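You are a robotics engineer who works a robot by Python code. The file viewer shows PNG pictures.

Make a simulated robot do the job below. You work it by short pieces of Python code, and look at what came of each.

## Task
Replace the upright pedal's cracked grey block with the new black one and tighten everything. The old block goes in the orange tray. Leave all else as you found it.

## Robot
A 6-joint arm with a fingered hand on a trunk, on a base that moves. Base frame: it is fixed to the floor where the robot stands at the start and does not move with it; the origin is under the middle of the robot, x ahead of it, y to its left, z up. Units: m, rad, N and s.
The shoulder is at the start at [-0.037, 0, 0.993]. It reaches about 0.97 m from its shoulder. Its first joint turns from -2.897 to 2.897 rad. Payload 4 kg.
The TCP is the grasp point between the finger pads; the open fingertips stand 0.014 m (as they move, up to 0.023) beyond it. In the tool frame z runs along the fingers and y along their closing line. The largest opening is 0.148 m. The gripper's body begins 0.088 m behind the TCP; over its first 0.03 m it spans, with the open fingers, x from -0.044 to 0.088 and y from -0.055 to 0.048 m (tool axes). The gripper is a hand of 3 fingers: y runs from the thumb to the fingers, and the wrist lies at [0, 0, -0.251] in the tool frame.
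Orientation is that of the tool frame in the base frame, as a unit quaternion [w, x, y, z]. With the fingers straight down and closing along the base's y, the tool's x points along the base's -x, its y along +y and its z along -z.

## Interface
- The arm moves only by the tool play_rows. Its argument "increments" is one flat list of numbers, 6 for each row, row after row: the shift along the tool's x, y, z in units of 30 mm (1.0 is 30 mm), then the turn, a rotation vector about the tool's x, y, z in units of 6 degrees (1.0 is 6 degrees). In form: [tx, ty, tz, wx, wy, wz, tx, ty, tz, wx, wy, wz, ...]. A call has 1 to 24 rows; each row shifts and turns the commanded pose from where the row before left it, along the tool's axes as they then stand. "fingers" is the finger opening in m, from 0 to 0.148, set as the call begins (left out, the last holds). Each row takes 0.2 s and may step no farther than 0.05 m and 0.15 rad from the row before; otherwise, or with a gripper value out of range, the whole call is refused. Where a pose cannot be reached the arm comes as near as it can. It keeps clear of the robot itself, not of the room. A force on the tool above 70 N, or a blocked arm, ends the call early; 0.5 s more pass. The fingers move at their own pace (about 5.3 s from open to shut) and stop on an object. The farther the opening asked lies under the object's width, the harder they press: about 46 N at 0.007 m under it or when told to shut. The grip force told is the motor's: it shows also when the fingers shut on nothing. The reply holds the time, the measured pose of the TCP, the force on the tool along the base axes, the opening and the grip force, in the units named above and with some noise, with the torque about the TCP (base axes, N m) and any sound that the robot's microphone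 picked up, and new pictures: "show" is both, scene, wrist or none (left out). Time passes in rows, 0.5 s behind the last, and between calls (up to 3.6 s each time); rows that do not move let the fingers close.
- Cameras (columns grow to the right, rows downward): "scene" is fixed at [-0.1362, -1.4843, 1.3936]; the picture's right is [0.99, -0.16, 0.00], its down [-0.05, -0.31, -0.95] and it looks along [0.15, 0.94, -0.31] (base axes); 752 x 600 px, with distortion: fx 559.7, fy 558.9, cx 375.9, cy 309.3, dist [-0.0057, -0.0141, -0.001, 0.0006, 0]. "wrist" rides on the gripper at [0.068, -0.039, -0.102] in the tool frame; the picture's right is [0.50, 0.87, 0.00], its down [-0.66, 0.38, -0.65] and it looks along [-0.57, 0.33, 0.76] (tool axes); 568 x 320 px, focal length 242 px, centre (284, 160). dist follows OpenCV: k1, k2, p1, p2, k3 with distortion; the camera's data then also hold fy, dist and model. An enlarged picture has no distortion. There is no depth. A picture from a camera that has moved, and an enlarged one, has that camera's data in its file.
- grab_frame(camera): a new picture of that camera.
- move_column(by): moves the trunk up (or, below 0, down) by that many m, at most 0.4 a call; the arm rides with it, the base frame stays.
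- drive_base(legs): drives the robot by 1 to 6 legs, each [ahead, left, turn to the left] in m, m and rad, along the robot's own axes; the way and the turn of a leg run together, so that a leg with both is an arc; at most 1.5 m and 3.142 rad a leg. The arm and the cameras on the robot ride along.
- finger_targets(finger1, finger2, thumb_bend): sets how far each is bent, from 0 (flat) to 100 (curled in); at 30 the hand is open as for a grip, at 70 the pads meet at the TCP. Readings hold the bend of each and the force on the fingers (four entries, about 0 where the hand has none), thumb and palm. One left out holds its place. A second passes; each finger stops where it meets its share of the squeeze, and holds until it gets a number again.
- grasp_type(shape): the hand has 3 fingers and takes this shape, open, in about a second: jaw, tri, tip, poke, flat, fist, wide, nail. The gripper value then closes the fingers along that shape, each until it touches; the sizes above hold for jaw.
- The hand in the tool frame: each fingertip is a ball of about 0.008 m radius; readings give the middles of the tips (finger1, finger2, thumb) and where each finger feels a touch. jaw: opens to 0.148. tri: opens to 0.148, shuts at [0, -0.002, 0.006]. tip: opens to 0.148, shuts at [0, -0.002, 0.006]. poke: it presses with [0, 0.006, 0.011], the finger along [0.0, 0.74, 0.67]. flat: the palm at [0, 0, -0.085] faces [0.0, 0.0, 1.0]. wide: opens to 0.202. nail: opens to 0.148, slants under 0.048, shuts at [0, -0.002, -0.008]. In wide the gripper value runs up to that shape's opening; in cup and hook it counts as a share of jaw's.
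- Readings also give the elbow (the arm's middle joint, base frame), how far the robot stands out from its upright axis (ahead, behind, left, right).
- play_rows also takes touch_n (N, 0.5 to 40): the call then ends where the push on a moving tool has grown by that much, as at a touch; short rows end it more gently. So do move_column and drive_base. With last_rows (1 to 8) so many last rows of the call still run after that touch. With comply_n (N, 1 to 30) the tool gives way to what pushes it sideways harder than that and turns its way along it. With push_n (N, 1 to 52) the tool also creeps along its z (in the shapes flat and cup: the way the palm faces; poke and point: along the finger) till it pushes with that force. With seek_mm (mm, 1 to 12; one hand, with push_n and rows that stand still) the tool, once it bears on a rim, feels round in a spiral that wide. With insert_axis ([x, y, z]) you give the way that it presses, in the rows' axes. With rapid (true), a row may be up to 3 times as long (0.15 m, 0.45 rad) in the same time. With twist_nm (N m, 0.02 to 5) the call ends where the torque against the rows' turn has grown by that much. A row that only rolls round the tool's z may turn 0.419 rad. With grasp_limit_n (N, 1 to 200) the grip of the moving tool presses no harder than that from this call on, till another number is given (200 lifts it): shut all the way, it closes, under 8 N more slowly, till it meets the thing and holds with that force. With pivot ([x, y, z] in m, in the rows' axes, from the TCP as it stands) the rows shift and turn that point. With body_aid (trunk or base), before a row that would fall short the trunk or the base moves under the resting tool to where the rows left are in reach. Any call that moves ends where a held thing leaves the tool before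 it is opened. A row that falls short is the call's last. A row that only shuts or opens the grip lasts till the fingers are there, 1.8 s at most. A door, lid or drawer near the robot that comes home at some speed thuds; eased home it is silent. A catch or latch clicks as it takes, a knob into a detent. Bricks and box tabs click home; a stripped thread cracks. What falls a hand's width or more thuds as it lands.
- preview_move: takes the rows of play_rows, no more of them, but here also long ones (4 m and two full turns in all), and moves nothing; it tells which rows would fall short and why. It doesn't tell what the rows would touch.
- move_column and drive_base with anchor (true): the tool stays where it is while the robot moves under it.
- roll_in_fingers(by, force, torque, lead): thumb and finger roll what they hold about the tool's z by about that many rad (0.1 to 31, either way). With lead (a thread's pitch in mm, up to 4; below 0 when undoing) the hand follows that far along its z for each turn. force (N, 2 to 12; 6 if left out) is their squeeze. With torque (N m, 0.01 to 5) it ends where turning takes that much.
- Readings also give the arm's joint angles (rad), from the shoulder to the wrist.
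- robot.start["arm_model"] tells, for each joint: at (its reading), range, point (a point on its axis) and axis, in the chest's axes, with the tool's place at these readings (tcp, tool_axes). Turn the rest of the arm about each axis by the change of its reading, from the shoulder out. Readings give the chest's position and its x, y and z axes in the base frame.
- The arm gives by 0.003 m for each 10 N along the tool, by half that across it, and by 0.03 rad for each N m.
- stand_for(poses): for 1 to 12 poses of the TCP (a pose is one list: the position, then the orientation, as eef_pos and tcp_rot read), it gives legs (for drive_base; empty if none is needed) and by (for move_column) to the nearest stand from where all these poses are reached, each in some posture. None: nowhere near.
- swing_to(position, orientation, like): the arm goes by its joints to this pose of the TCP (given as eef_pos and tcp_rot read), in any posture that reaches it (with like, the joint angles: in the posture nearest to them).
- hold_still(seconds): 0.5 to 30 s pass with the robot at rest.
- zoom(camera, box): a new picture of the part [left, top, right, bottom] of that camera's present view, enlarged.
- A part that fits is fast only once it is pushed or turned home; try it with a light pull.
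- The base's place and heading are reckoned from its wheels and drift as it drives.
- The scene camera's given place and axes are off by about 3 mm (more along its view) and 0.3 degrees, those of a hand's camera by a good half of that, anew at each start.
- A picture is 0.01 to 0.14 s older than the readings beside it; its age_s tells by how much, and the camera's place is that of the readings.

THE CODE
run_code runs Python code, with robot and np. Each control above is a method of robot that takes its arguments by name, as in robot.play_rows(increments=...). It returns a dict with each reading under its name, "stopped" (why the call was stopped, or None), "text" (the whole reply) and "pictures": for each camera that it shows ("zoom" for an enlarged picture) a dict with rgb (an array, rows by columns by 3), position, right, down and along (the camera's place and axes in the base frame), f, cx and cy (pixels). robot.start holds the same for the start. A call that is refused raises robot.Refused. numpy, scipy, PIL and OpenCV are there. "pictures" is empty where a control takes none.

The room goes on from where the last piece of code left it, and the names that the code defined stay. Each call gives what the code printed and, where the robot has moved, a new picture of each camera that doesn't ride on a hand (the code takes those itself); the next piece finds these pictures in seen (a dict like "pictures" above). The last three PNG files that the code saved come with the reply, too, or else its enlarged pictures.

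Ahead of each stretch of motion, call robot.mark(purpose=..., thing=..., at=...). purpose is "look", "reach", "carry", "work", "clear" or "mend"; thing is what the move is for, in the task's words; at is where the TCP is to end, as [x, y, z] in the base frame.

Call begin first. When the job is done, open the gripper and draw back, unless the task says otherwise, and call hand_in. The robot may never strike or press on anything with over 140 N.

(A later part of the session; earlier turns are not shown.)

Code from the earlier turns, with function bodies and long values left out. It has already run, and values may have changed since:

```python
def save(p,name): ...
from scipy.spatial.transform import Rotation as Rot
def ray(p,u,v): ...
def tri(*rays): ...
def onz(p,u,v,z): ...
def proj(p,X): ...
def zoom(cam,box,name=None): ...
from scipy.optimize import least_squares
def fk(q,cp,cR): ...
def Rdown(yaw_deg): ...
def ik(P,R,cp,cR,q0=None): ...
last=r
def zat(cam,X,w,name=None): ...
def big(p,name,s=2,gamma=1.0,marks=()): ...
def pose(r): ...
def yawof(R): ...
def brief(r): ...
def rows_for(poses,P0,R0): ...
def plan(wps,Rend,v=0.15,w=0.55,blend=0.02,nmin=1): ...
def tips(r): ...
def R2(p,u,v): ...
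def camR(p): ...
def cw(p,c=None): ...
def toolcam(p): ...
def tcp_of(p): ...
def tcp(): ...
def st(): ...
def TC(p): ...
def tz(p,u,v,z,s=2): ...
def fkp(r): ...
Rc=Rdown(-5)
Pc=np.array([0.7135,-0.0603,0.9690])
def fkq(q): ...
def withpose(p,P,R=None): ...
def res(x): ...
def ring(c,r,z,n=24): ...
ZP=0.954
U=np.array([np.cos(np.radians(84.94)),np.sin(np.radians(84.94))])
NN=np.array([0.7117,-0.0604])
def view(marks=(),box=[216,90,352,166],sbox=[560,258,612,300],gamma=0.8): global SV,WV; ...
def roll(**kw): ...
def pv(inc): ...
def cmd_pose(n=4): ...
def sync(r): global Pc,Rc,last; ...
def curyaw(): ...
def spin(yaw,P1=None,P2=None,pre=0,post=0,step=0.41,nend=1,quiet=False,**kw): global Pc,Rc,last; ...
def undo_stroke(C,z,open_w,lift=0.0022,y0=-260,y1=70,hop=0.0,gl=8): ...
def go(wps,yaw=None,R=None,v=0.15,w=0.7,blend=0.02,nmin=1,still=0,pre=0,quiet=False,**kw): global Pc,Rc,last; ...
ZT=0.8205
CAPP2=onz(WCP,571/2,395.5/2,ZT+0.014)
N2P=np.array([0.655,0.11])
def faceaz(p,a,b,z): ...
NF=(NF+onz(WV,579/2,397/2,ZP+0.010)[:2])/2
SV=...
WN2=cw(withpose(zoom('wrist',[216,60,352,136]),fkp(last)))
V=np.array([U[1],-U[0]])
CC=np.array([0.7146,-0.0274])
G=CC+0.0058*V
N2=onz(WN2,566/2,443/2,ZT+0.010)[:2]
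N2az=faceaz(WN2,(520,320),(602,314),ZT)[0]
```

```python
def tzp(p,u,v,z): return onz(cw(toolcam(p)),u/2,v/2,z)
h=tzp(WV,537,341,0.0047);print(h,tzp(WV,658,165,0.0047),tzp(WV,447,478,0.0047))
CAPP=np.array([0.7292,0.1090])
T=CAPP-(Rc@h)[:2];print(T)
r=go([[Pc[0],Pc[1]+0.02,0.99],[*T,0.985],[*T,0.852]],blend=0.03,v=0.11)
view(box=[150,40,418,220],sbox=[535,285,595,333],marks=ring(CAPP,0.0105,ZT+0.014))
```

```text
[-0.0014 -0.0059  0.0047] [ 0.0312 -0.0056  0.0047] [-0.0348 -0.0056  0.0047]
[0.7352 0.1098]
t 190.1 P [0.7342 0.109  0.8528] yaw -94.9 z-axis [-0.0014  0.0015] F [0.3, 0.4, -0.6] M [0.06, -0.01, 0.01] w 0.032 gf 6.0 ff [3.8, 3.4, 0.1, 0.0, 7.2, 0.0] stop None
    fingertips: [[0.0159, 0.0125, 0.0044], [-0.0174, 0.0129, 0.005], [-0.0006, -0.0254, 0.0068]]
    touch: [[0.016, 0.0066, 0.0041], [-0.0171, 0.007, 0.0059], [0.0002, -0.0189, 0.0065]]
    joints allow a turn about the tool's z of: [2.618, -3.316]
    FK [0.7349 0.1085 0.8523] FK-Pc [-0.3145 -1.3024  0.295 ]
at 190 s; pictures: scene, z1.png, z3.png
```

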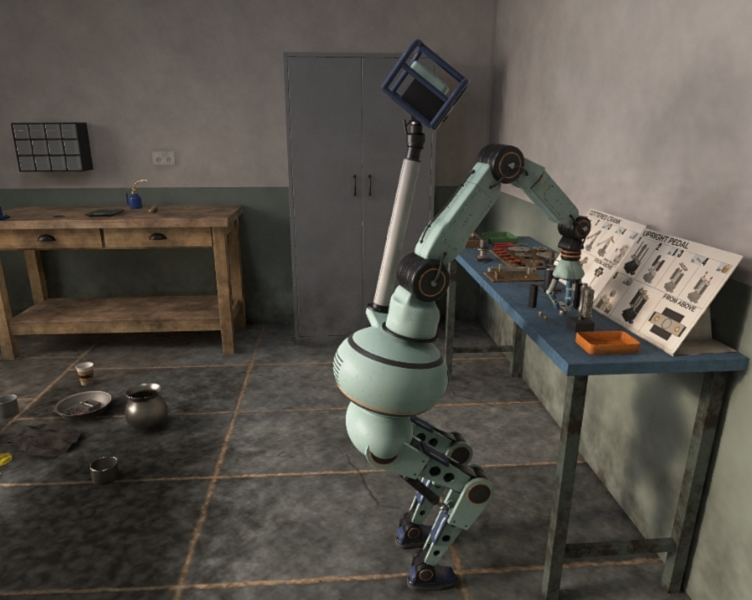

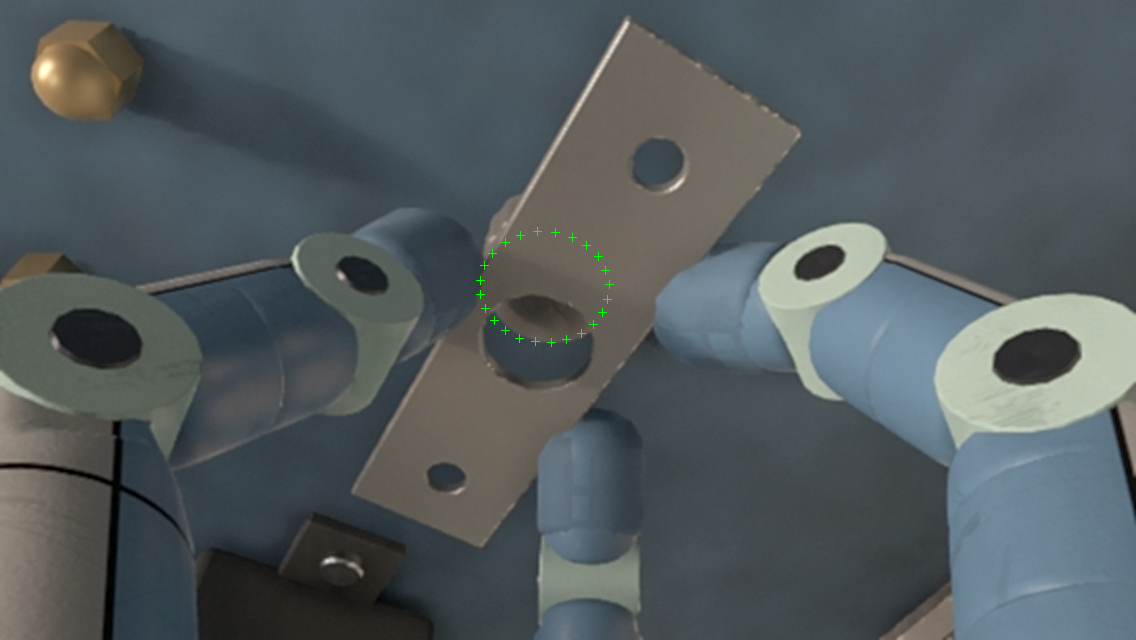

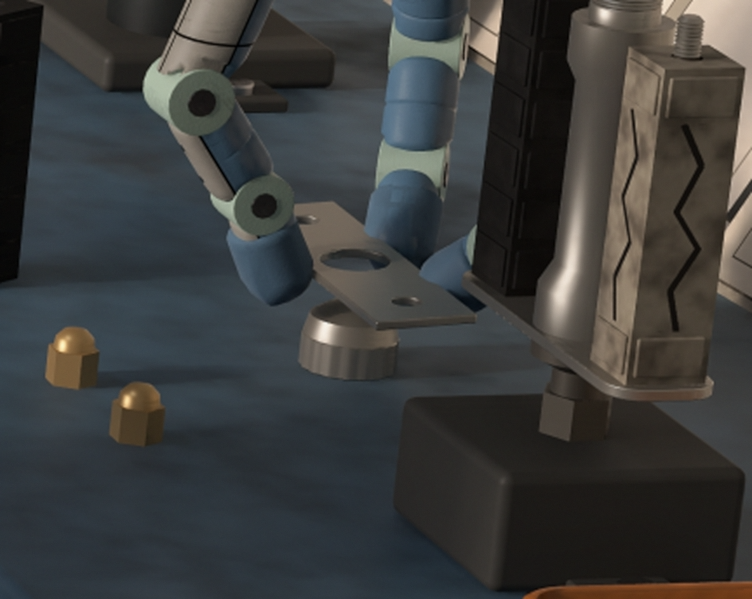

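```python
r=go([Pc+[0,0.0008,-0.003],[Pc[0],Pc[1]+0.0008,0.838]],v=0.012,touch_n=1.5)
view(box=[150,40,418,220],sbox=[535,285,595,333],marks=ring(CAPP,0.0105,ZT+0.014))
```

```text
t 192.2 P [0.7362 0.1109 0.8398] yaw -94.9 z-axis [-0.0014  0.0015] F [0.2, -0.4, 1.1] M [0.03, 0.01, -0.03] w 0.027 gf 5.7 ff [1.0, 1.2, 0.0, 0.1, 1.5, 0.0] stop stopped in row 8: the force on the tool changed by as much as was asked; the commanded pose now lies on the row's line, as far along as the tool got
    fingertips: [[0.0131, 0.0072, 0.0025], [-0.0131, 0.0093, 0.0029], [0.0003, -0.0168, 0.0045]]
    touch: [[0.0081, 0.005, 0.0062], [-0.0104, 0.0051, 0.0073], [0.0009, -0.0103, 0.0064]]
    joints allow a turn about the tool's z of: [2.618, -3.316]
    stopped in row 8: the force on the tool changed by as much as was asked; the commanded pose now lies on the row's line, as far along as the tool got
    FK [0.7361 0.1108 0.8405] FK-Pc [1.0321 0.3419 0.0181]
at 192 s; pictures: scene, z1.png, z3.png
```

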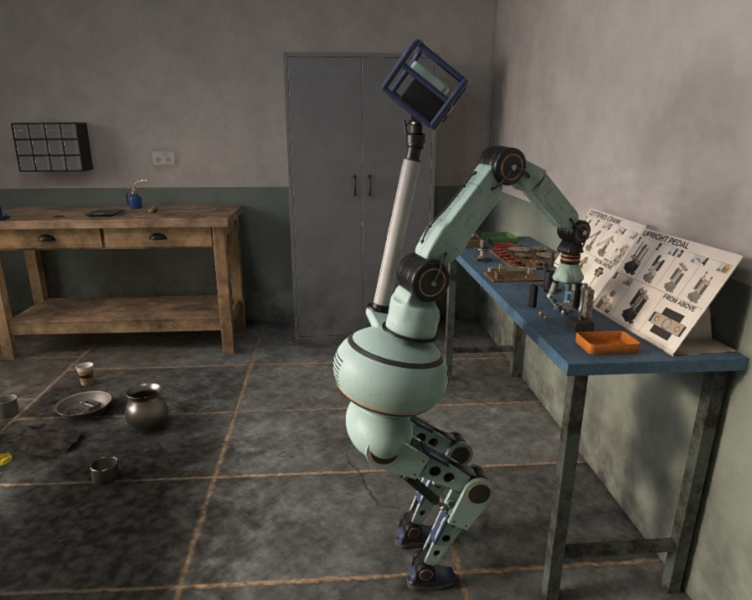

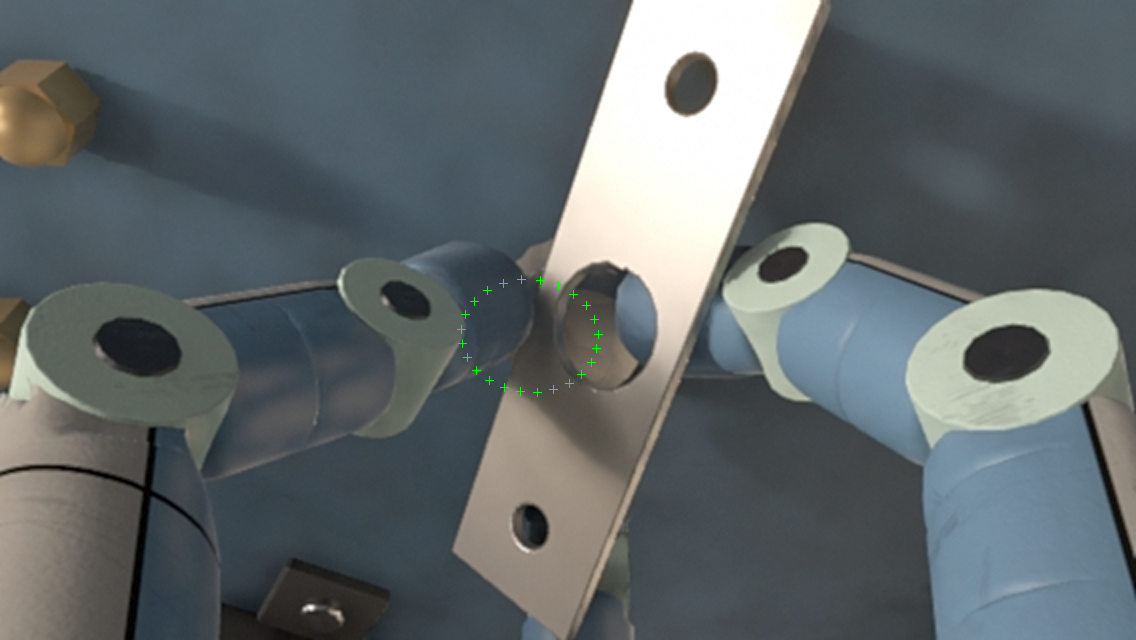

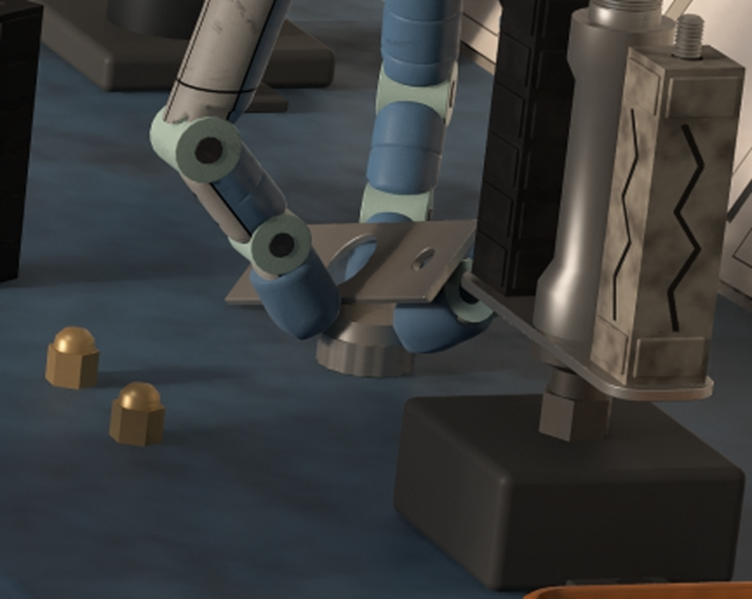

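```python
view(box=[130,0,438,240],sbox=[545,295,585,325],gamma=1.0)
WX=WV;SX=SV
WX2=cw(withpose(zoom('wrist',[230,80,350,150]),fkp(last)));big(WX2,'z2.png')
```

```text
at 192 s; pictures: z1.png, z3.png, z2.png
```

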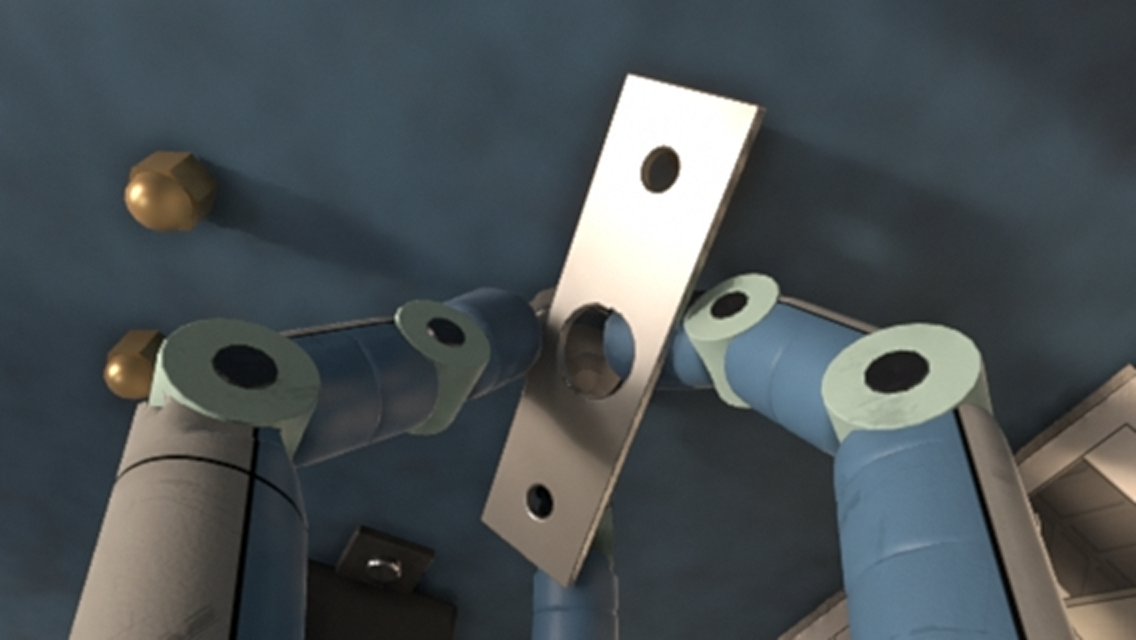

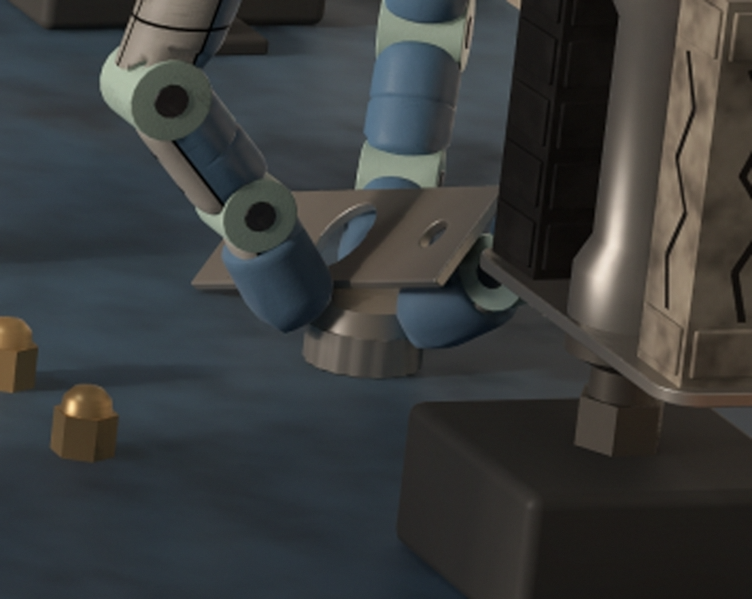

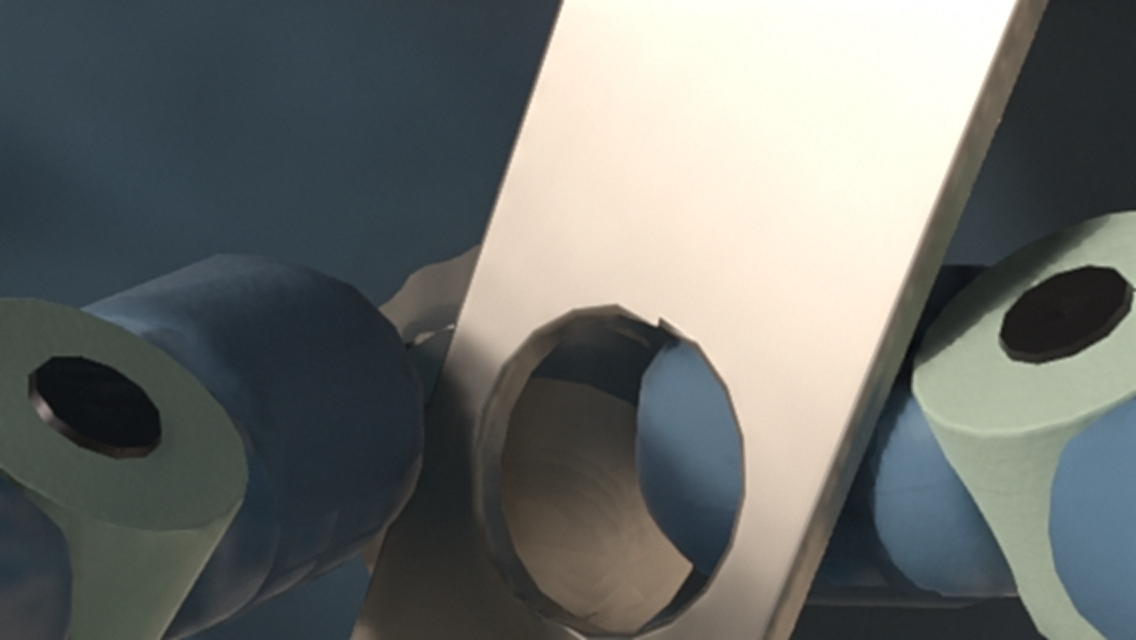

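```python
PL,PW,PH=0.046,0.0127,0.0329
def fitplate(p,pts,x0,extra=None):
    M={'FL':[PL,-PW,0],'FR':[PL,PW,0],'NL':[-PL,-PW,0],'NR':[-PL,PW,0],'HF':[PH,0,0],'HN':[-PH,0,0],'HC':[0,0,0]}
    def f(x):
        R=Rot.from_rotvec(x[3:]).as_matrix()
        return np.concatenate([proj(p,x[:3]+R@np.array(M[k]))*2-np.array(uv) for k,uv in pts.items()])
    s=least_squares(f,x0,x_scale=[1e-3]*3+[1e-2]*3);return s.x,np.abs(s.fun).max()
tc=cw(toolcam(WX))
x,e=fitplate(tc,{'FL':(628,73),'FR':(759,105),'NL':(482,520),'NR':(568,586),'HF':(660,169),'HN':(539,502),'HC':(597,352)},[0,0,0,-0.6,0,0]);print(x[:3]*1000,np.degrees(x[3:]),e)
R=Rot.from_rotvec(x[3:]).as_matrix()
print('low edge mid',(x[:3]+R@[0,-PW,0.002])*1000,'high',(x[:3]+R@[0,PW,0.002])*1000,'long axis',R[:,0])
P,Rt=fkp(last),pose(last)[1]
cap_t=np.array([-0.0005,-0.0012,0])
c=(P+Rt@cap_t)[:2];print(c)
big(WX2,'z2.png',marks=ring(c,0.0105,ZT+0.014)+ring(c,0.0118,ZT))
for cc_ in [CAPP,c]: print(proj(SX,[*cc_,ZT]))
```

```text
[10.3909 -1.4184 -2.8791] [-45.952  -13.466  -16.9134] 2.4378328133842615
low edge mid [ 5.8041 -8.3093  6.9579] high [ 14.5993   8.4066 -10.0239] long axis [ 0.9334 -0.1698  0.3163]
[0.7349 0.1104]
[349.5228 335.7919]
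[371.6109 332.3957]
at 192 s; pictures: z2.png
```

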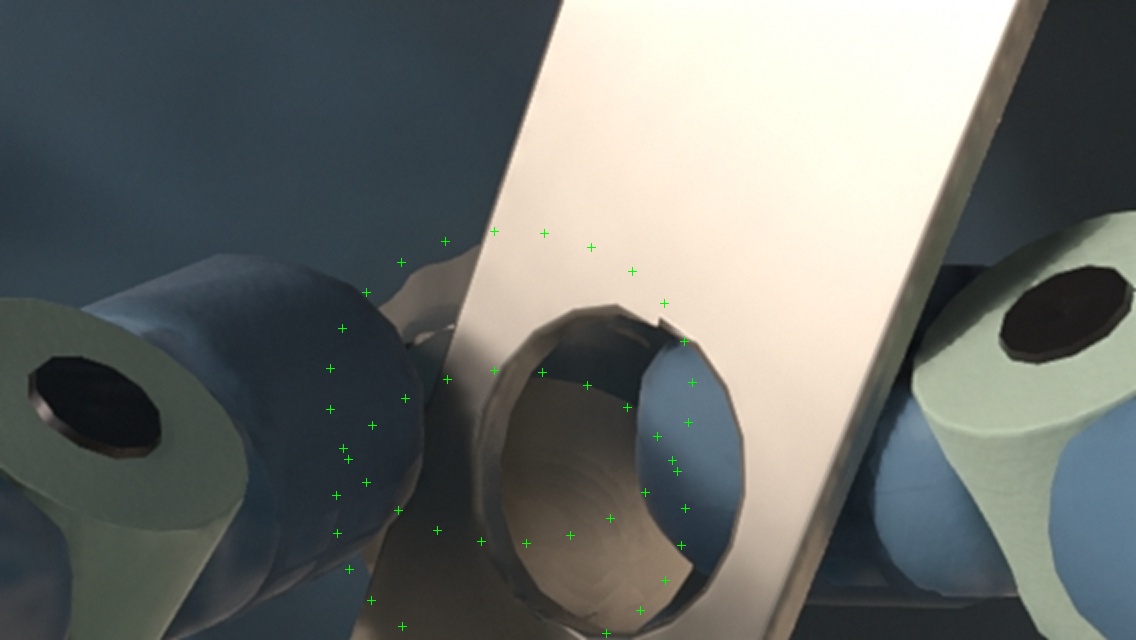

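```python
robot.mark(purpose='mend',thing="end plate",at=[float(x) for x in Pc])
r=robot.play_rows(increments=[0.0]*6*3,fingers=0.045);last=r;brief(r)
view(box=[130,0,438,240],sbox=[545,295,585,325],gamma=1.0)
```

```text
t 193.8 P [0.7362 0.111  0.8398] yaw -94.9 z-axis [-0.0014  0.0015] F [0.4, -0.5, -0.6] M [-0.02, 0.01, -0.02] w 0.0445 gf 0.2 ff [0.0, 0.0, 0.0, 0.0, 0.0, 0.1] stop None
    mean force: [0.11, -0.12, 0.11]
    fingertips: [[0.0255, 0.0153, 0.0046], [-0.0252, 0.0143, 0.0055], [0.0002, -0.0299, 0.0063]]
    joints allow a turn about the tool's z of: [2.618, -3.316]
at 194 s; pictures: scene, z1.png, z3.png
```

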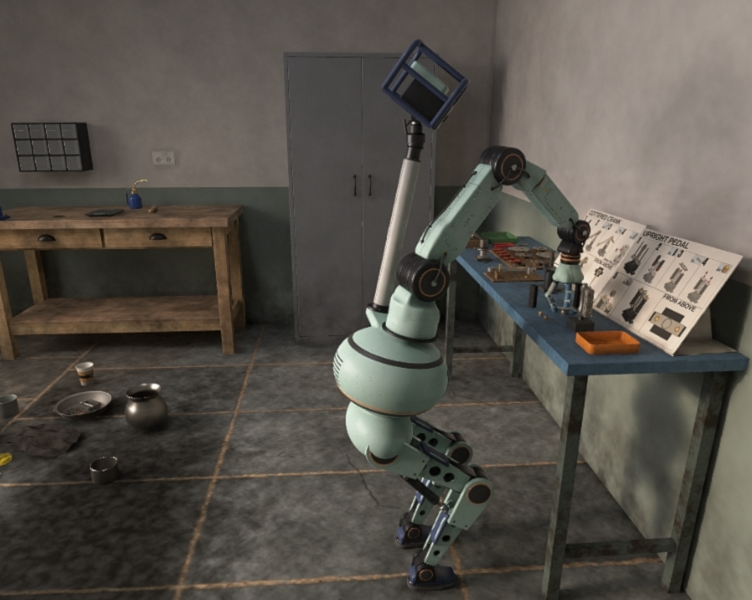

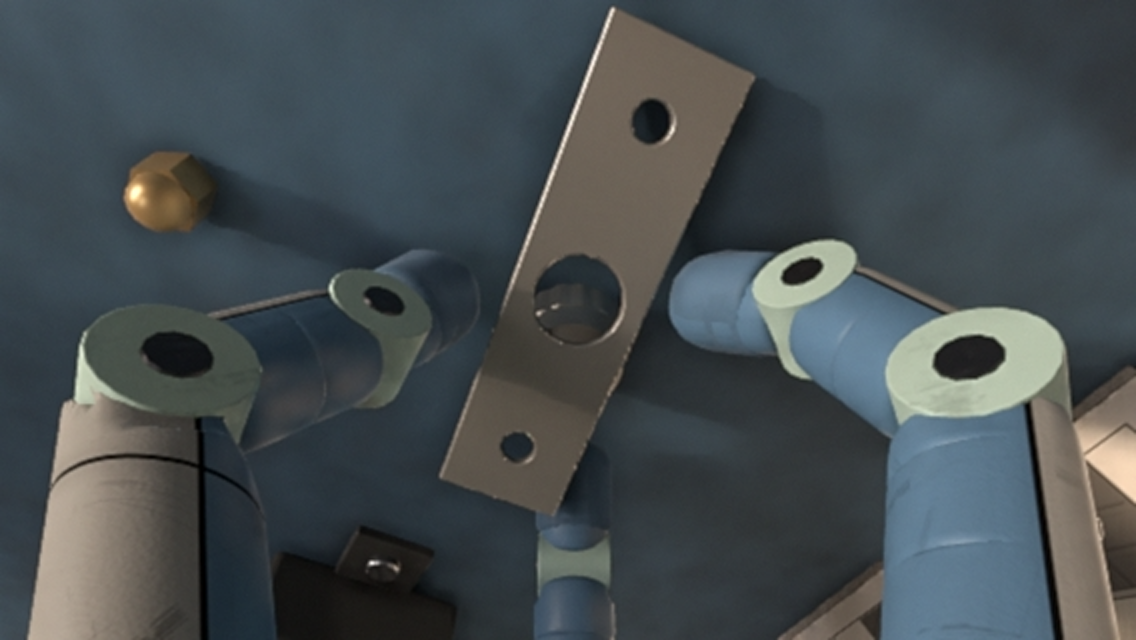

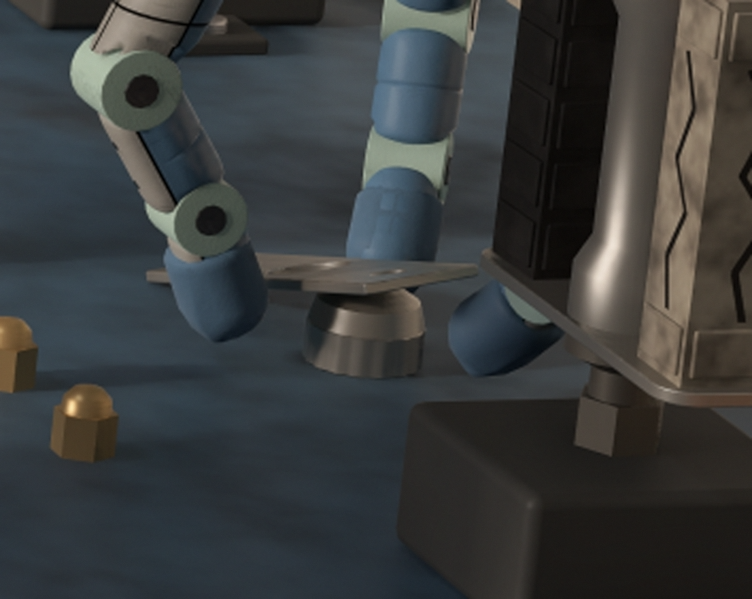

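```python
WY=WV;PY=fkp(last);RY=tcp_of(robot.grab_frame(camera='wrist')['pictures']['wrist'])[1]
x,e=fitplate(cw(toolcam(WY)),{'FL':(614,9),'FR':(756,76),'NL':(441,477),'NR':(555,515),'HF':(654,121),'HN':(517,447),'HC':(579,299)},[0.01,0,0,0,0,0]);print(x[:3]*1000,np.degrees(x[3:]),e)
R=Rot.from_rotvec(x[3:]).as_matrix();print(R)
for k in [(1,1),(1,-1),(-1,1),(-1,-1)]: print(k,(x[:3]+R@[k[0]*PL,k[1]*PW,0.002])*1000)
PLc=PY+RY@x[:3];PLR=RY@R;print(PLc,PLR)
for t in last['fingertips']: print(R.T@(np.array(t)-x[:3])*1000)
big(SV,'z3.png',s=1.4,marks=[PLc+PLR@[a*PL,b*PW,0]+[-0.0015,0,-0.004] for a in (1,-1) for b in (1,-1)]+ring([0.7352,0.110],0.0118,ZT-0.004,12)-np.array([0,0,0]) )
```

```text
[13.9888 -6.7803  5.7591] [ -8.1386 -16.2815  -7.7166] 2.4477300385290164
[[ 0.951   0.152  -0.2691]
 [-0.112   0.981   0.1582]
 [ 0.288  -0.1203  0.95  ]]
(1, 1) [59.1292  0.8414 19.3808]
(1, -1) [ 55.2682 -24.0768  22.4364]
(-1, 1) [-28.3669  11.149   -7.118 ]
(-1, -1) [-32.2279 -13.7692  -4.0624]
[0.7304 0.1253 0.8343] [[-0.0311  0.9907  0.1325]
 [ 0.9577  0.0675 -0.2799]
 [-0.2862  0.1181 -0.9509]]
[ 8.1399 23.5506 -0.7058]
[-39.7068  14.7547  13.6338]
[-10.3677 -24.8422   0.567 ]
at 194 s; pictures: z3.png
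```

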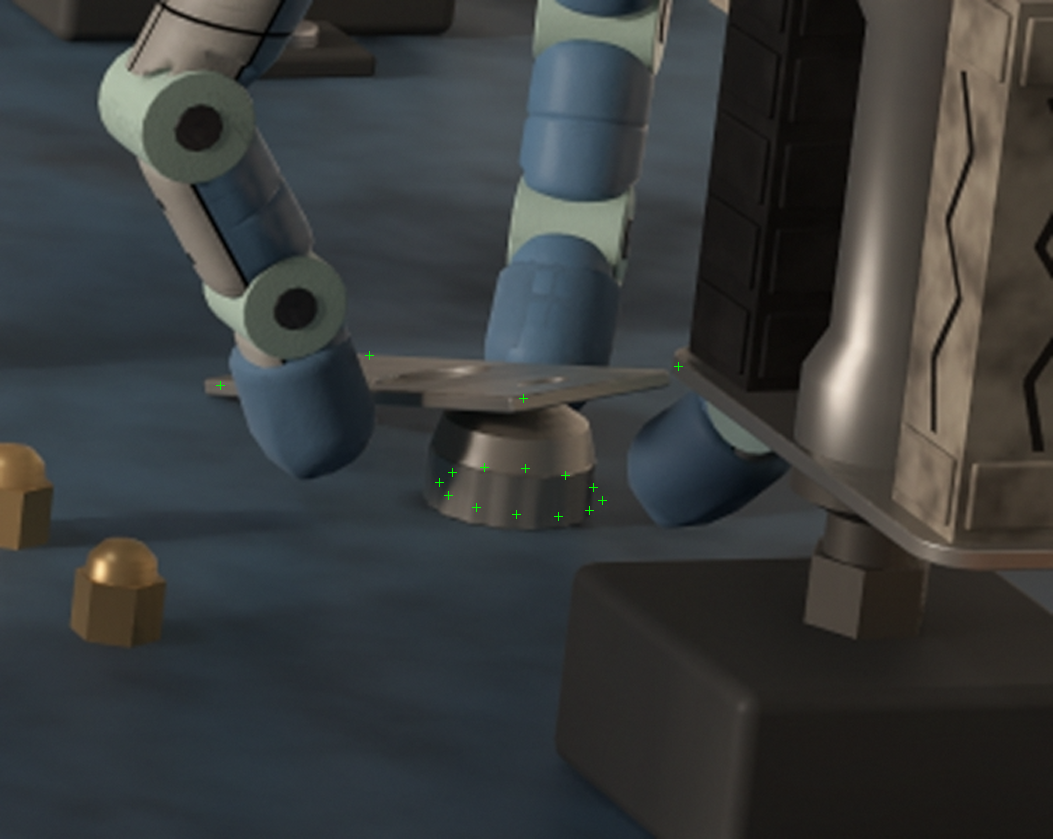

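```python
robot.mark(purpose='clear',thing="end plate",at=[0.741,0.109,0.885])
p1=Pc+Rc@[-0.001,0.006,0]
go([p1+[0,0,0.002],p1+[0,0,0.045]],pre=3,v=0.06,blend=0.004,fingers=0.072,quiet=True)
WZ=cw(withpose(zoom('wrist',[160,0,408,140]),fkp(last)));big(WZ,'z2.png',marks=[PLc+PLR@[a*PL,b*PW,0] for a in (1,-1) for b in (1,-1)])
robot.mark(purpose='reach',thing="cracked grey block",at=[*NN,0.946])
go([[0.738,0.10,0.995],[*NN,0.995],[*NN,0.975]],yaw=-5,blend=0.05,v=0.15,fingers=0.04)
view(box=[184,50,384,163],marks=ring(NN,0.0018,ZP+0.008,8))
```

```text
t 199.7 P [ 0.7114 -0.062   0.9732] yaw -4.9 z-axis [-0.0061 -0.0017] F [0.0, -0.4, 1.0] M [0.02, -0.03, 0.05] w 0.0395 gf 0.1 ff [0.0, 0.0, 0.0, 0.1, 0.0, 0.0] stop None
    fingertips: [[0.0241, 0.0142, 0.006], [-0.0237, 0.0144, 0.0064], [0.0004, -0.0282, 0.006]]
    joints allow a turn about the tool's z of: [4.538, -1.222]
    FK [ 0.7121 -0.0622  0.9742] FK-Pc [ 0.4032 -1.7782 -0.8088]
at 200 s; pictures: scene, z2.png, z1.png, z3.png
```

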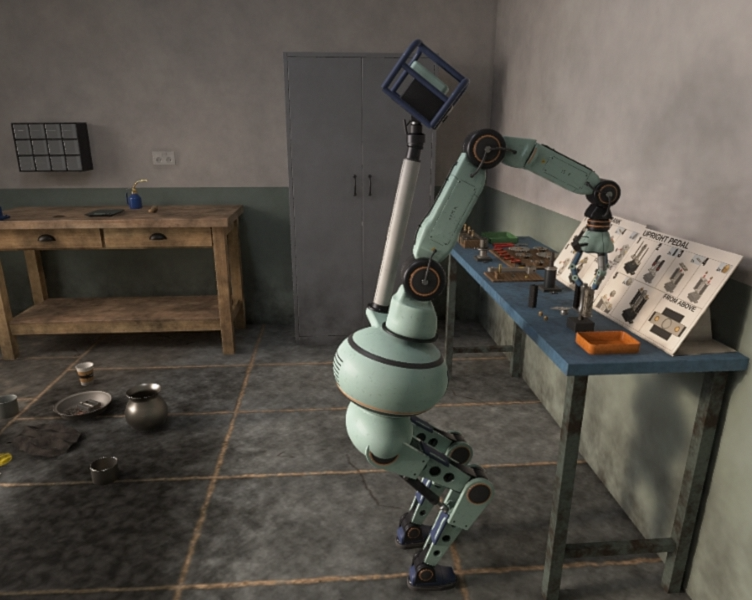

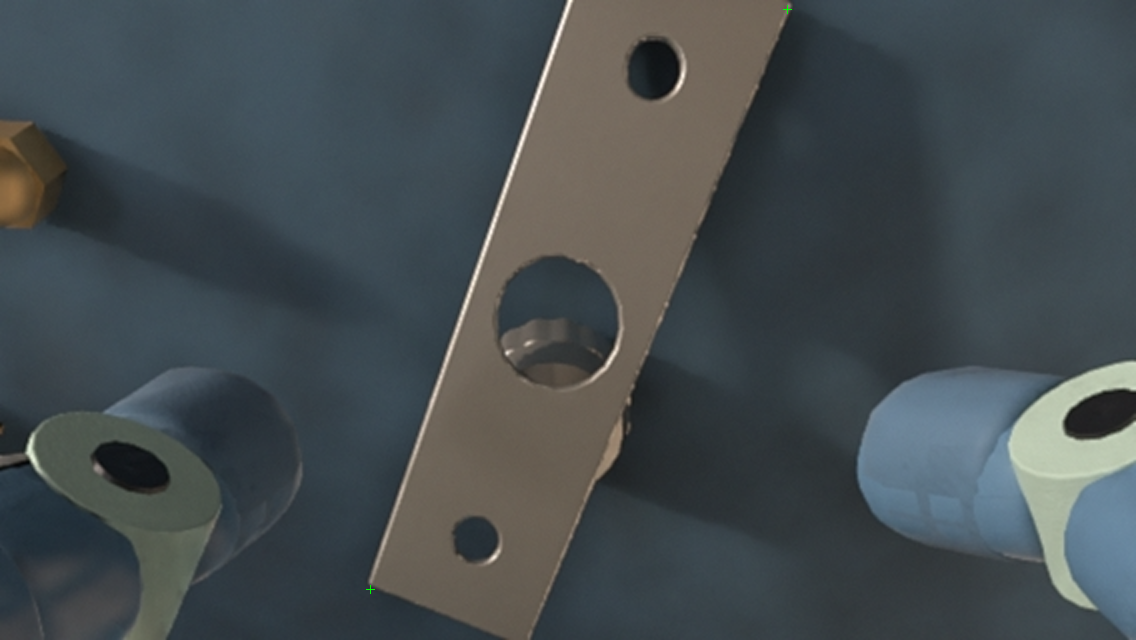

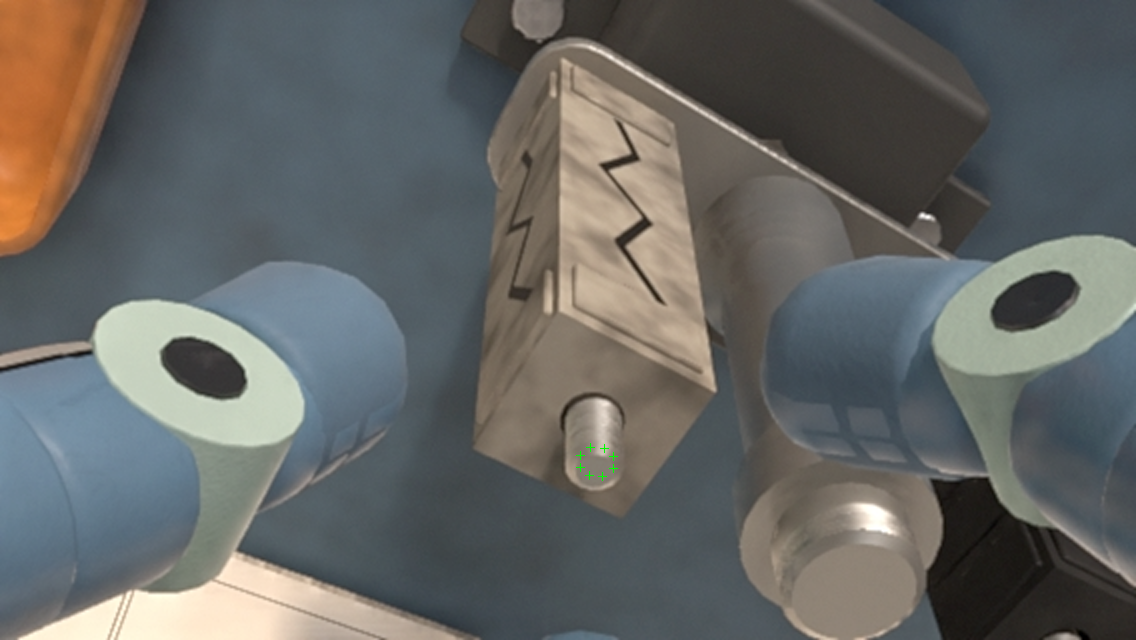

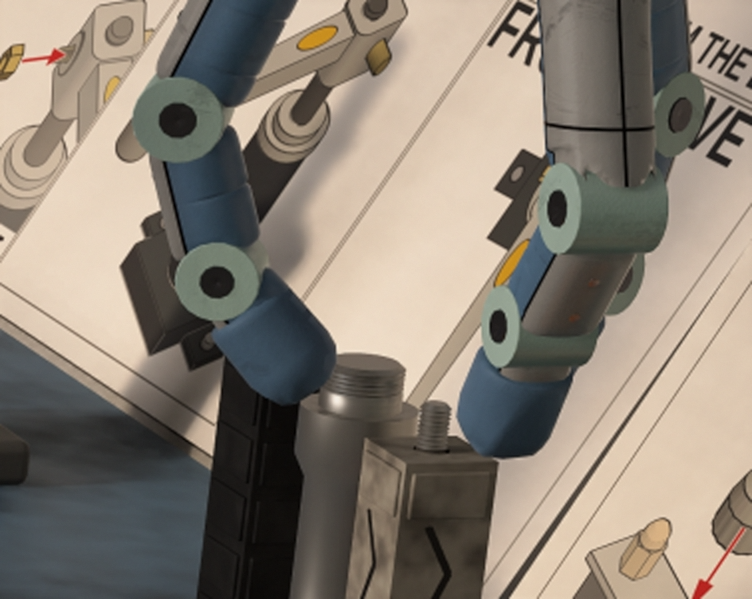

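```python
cs=[onz(WV,u/2,v/2,0.9518) for u,v in [(560,311),(716,391),(623,517),(474,448)]];print(np.array(cs),np.mean(cs,0))
for i in range(4): d=cs[(i+1)%4]-cs[i];print(np.degrees(np.arctan2(d[1],d[0])),np.linalg.norm(d))
azs=[(np.degrees(np.arctan2(*(cs[(i+1)%4]-cs[i])[[1,0]]))+45)%90-45 for i in range(4)];yb=float(np.mean(azs));print(yb)
G=NN+0.0018*U+[0,0.0007]
r=go([[*G,0.944]],yaw=yb,v=0.04)
r=robot.play_rows(increments=[0.0]*6*3,fingers=0.0,grasp_limit_n=8);last=r;brief(r)
view(box=[184,50,384,213])
```

```text
[[ 0.7029 -0.0685  0.9518]
 [ 0.7045 -0.0497  0.9518]
 [ 0.7233 -0.0513  0.9518]
 [ 0.7218 -0.0701  0.9518]] [ 0.7131 -0.0599  0.9518]
85.34390141603961 0.018863950399585404
-4.891625676038333 0.018889265572942005
-94.53550870521596 0.018888714041343825
175.03404023274197 0.018929137658150352
-4.762298183118176
t 201.2 P [ 0.7116 -0.0596  0.9431] yaw -4.7 z-axis [-0.0042 -0.0038] F [1.0, 0.6, 1.0] M [0.01, 0.01, 0.01] w 0.0395 gf 0.1 ff [0.2, 0.1, 0.0, 0.1, 0.1, 0.0] stop None
    fingertips: [[0.0241, 0.0142, 0.006], [-0.0237, 0.0144, 0.0064], [0.0004, -0.0282, 0.006]]
    joints allow a turn about the tool's z of: [4.538, -1.222]
    FK [ 0.7123 -0.0597  0.9416] FK-Pc [ 0.4789 -1.7776 -2.3527]
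t 203.0 P [ 0.7118 -0.0596  0.9432] yaw -4.7 z-axis [-0.0022 -0.0039] F [-0.4, 0.7, 0.5] M [-0.02, -0.03, 0.02] w 0.0211 gf 8.1 ff [6.5, 6.6, 0.0, 0.0, 5.7, 0.0] stop None
    mean force: [0.07, -0.25, 0.05]
    fingertips: [[0.0154, 0.0076, 0.0054], [-0.0159, 0.0092, 0.0051], [0.0001, -0.0159, 0.004]]
    touch: [[0.0082, 0.0077, 0.0048], [-0.0116, 0.0097, 0.0053], [-0.0003, -0.01, 0.0052]]
    joints allow a turn about the tool's z of: [4.538, -1.222]
at 203 s; pictures: scene, z1.png, z3.png
```

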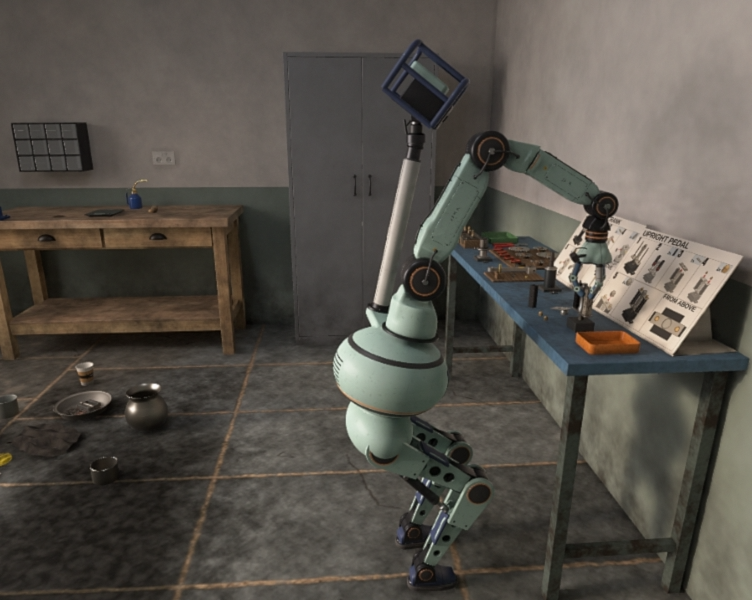

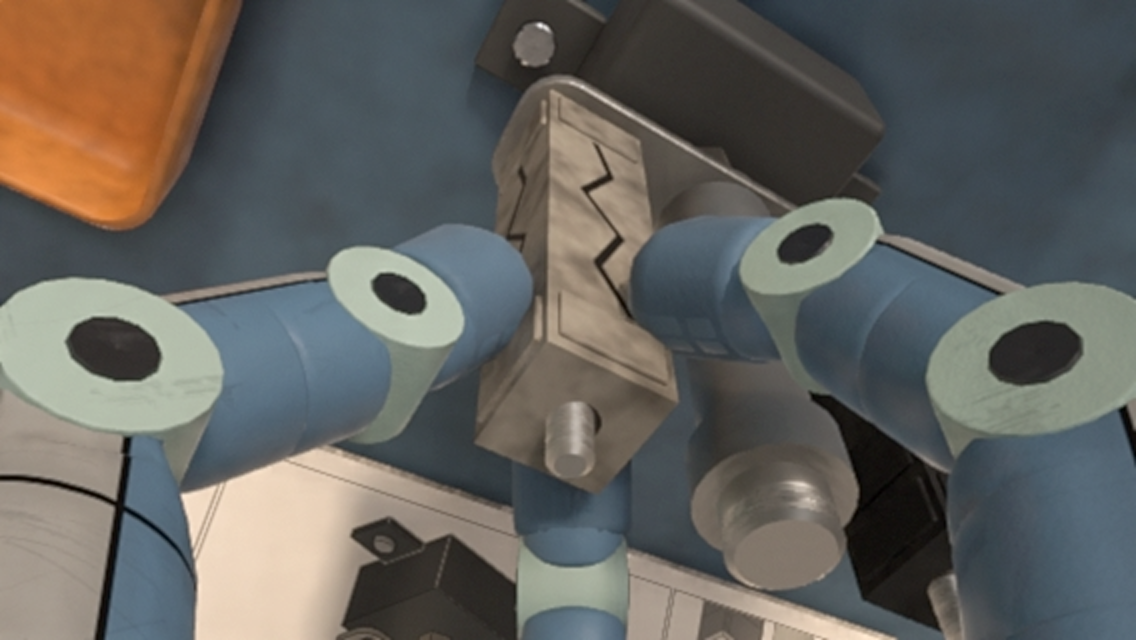

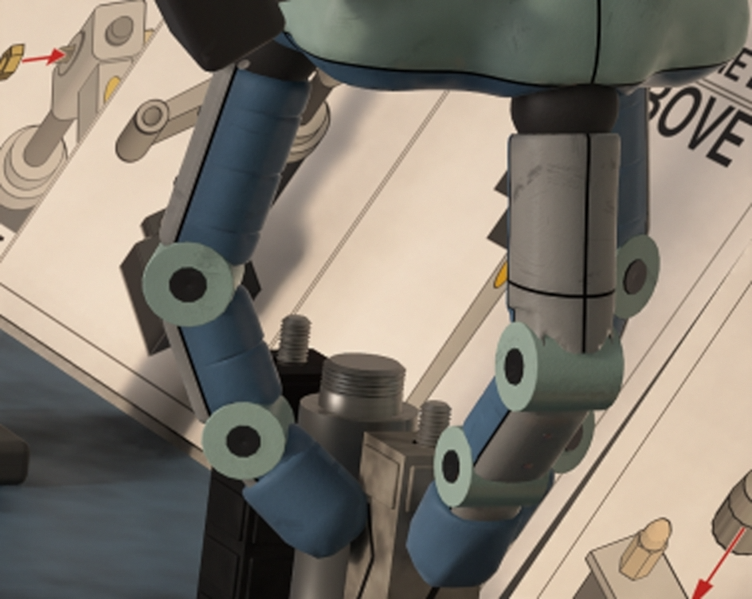

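```python
Pold=Pc.copy();sync(last);print(Pold,Pc,Rc[:,2],fkp(last))
TRAY=np.array([0.712,-0.174])
robot.mark(purpose='carry',thing="cracked grey block",at=[*TRAY,0.892])
r=go([Pc+[0,0,0.102]],v=0.05)
view(box=[0,0,400,225],sbox=[555,235,650,310],marks=[[*TRAY,0.845]])
WOB=WV
WRod=cw(withpose(zoom('wrist',[230,40,340,102]),fkp(last)));big(WRod,'z2.png',marks=ring(NN,0.0018,ZP+0.008,8))
```

```text
[ 0.7119 -0.0579  0.944 ] [ 0.712  -0.0581  0.9436] [ 0.  0. -1.] [ 0.7116 -0.0596  0.9419]
t 206.1 P [ 0.7112 -0.058   1.0463] yaw -4.7 z-axis [-0.0022 -0.0039] F [-0.4, -0.9, 0.4] M [-0.03, -0.02, 0.04] w 0.021 gf 8.7 ff [7.2, 7.4, 0.0, 0.0, 5.0, 0.1] stop None
    fingertips: [[0.0153, 0.0093, 0.0049], [-0.0159, 0.0092, 0.0051], [0.0001, -0.0159, 0.004]]
    touch: [[0.0092, 0.0095, 0.0047], [-0.0112, 0.0085, 0.0054], [-0.0003, -0.0101, 0.005]]
    joints allow a turn about the tool's z of: [4.538, -1.222]
    FK [ 0.7119 -0.0583  1.0451] FK-Pc [-0.0878 -0.2313 -0.5246]
at 206 s; pictures: scene, z1.png, z3.png, z2.png
```

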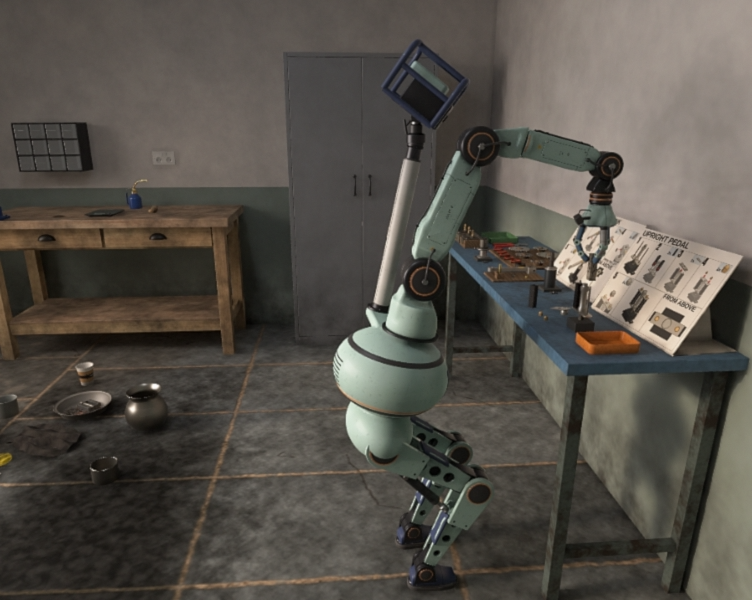

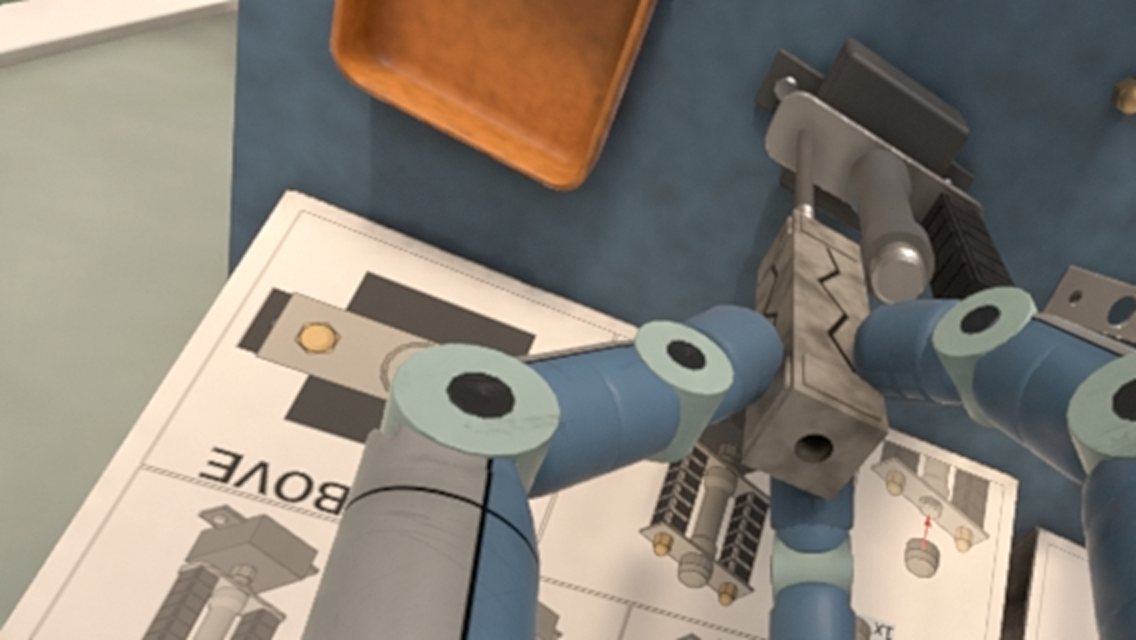

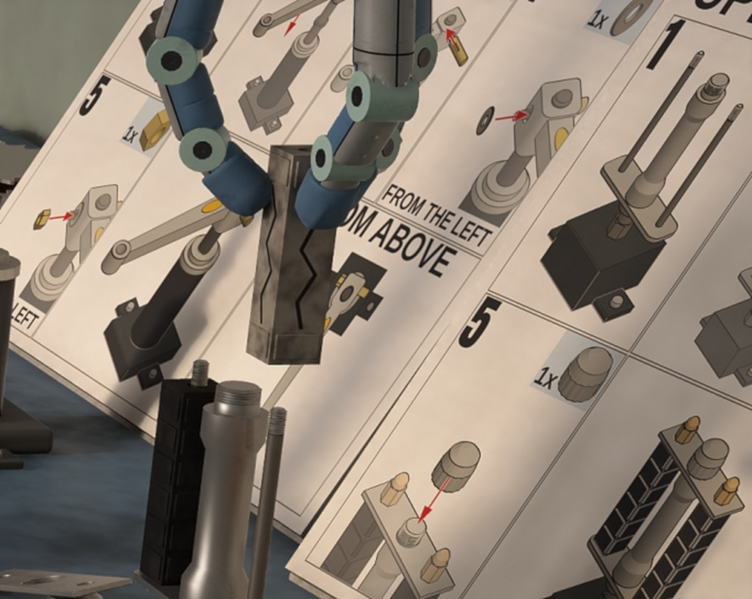

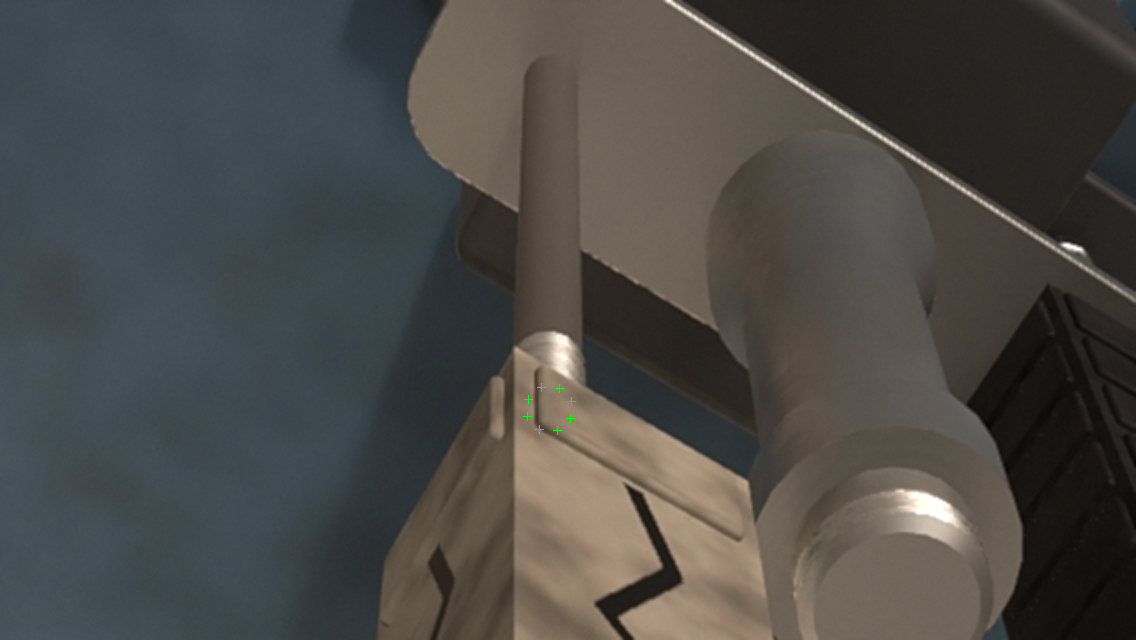

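```python
for uv in [(325,62),(582,200),(657,0),(335,0)]: print(onz(WOB,uv[0]/2,uv[1]/2,0.8455))
A=onz(WOB,325/2,62/2,0.8455)[:2];B=onz(WOB,582/2,200/2,0.8455)[:2]
TRAY=(A+B)/2-0.065*V;print(TRAY)
assert np.linalg.norm(TRAY-[0.712,-0.174])<0.02
r=go([[*TRAY,1.045],[*TRAY,0.902]],blend=0.07,v=0.13)
r=go([[*TRAY,0.882]],v=0.015,touch_n=1.5)
view(box=[84,0,484,225],sbox=[565,290,655,362])
```

```text
[ 0.7749 -0.2375  0.8455]
[ 0.7859 -0.1343  0.8455]
[ 0.7003 -0.1263  0.8455]
[ 0.751  -0.2344  0.8455]
[ 0.7157 -0.1801]
t 209.0 P [ 0.716  -0.1788  0.9001] yaw -4.7 z-axis [ 0.002  -0.0001] F [-0.4, 0.6, -0.4] M [-0.02, 0.02, 0.0] w 0.0196 gf 7.7 ff [7.1, 7.6, 0.1, 0.0, 4.7, 0.1] stop None
    fingertips: [[0.0158, 0.0096, 0.0064], [-0.0159, 0.0092, 0.0051], [-0.0002, -0.0146, 0.0051]]
    touch: [[0.0092, 0.0084, 0.0047], [-0.0109, 0.0082, 0.005], [0.0002, -0.0087, 0.0049]]
    joints allow a turn about the tool's z of: [4.887, -1.047]
    FK [ 0.7161 -0.1774  0.9001] FK-Pc [ 0.4868  2.6866 -1.8546]
t 210.9 P [ 0.7163 -0.1799  0.8889] yaw -4.7 z-axis [ 0.004  -0.0002] F [-0.7, 0.6, 0.0] M [0.06, 0.05, 0.01] w 0.0215 gf 8.1 ff [8.1, 8.4, 0.0, 0.0, 4.4, 0.1] stop stopped in row 7: the force on the tool changed by as much as was asked; the commanded pose now lies on the row's line, as far along as the tool got
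    fingertips: [[0.0144, 0.0091, 0.0048], [-0.0158, 0.0097, 0.0046], [-0.0002, -0.0146, 0.0051]]
    touch: [[0.0085, 0.009, 0.0046], [-0.0102, 0.0101, 0.0045], [-0.0005, -0.0087, 0.0051]]
    joints allow a turn about the tool's z of: [4.887, -1.047]
    stopped in row 7: the force on the tool changed by as much as was asked; the commanded pose now lies on the row's line, as far along as the tool got
    FK [ 0.717  -0.1789  0.8889] FK-Pc [ 1.192   1.1285 -1.2141]
at 211 s; pictures: scene, z1.png, z3.png
```

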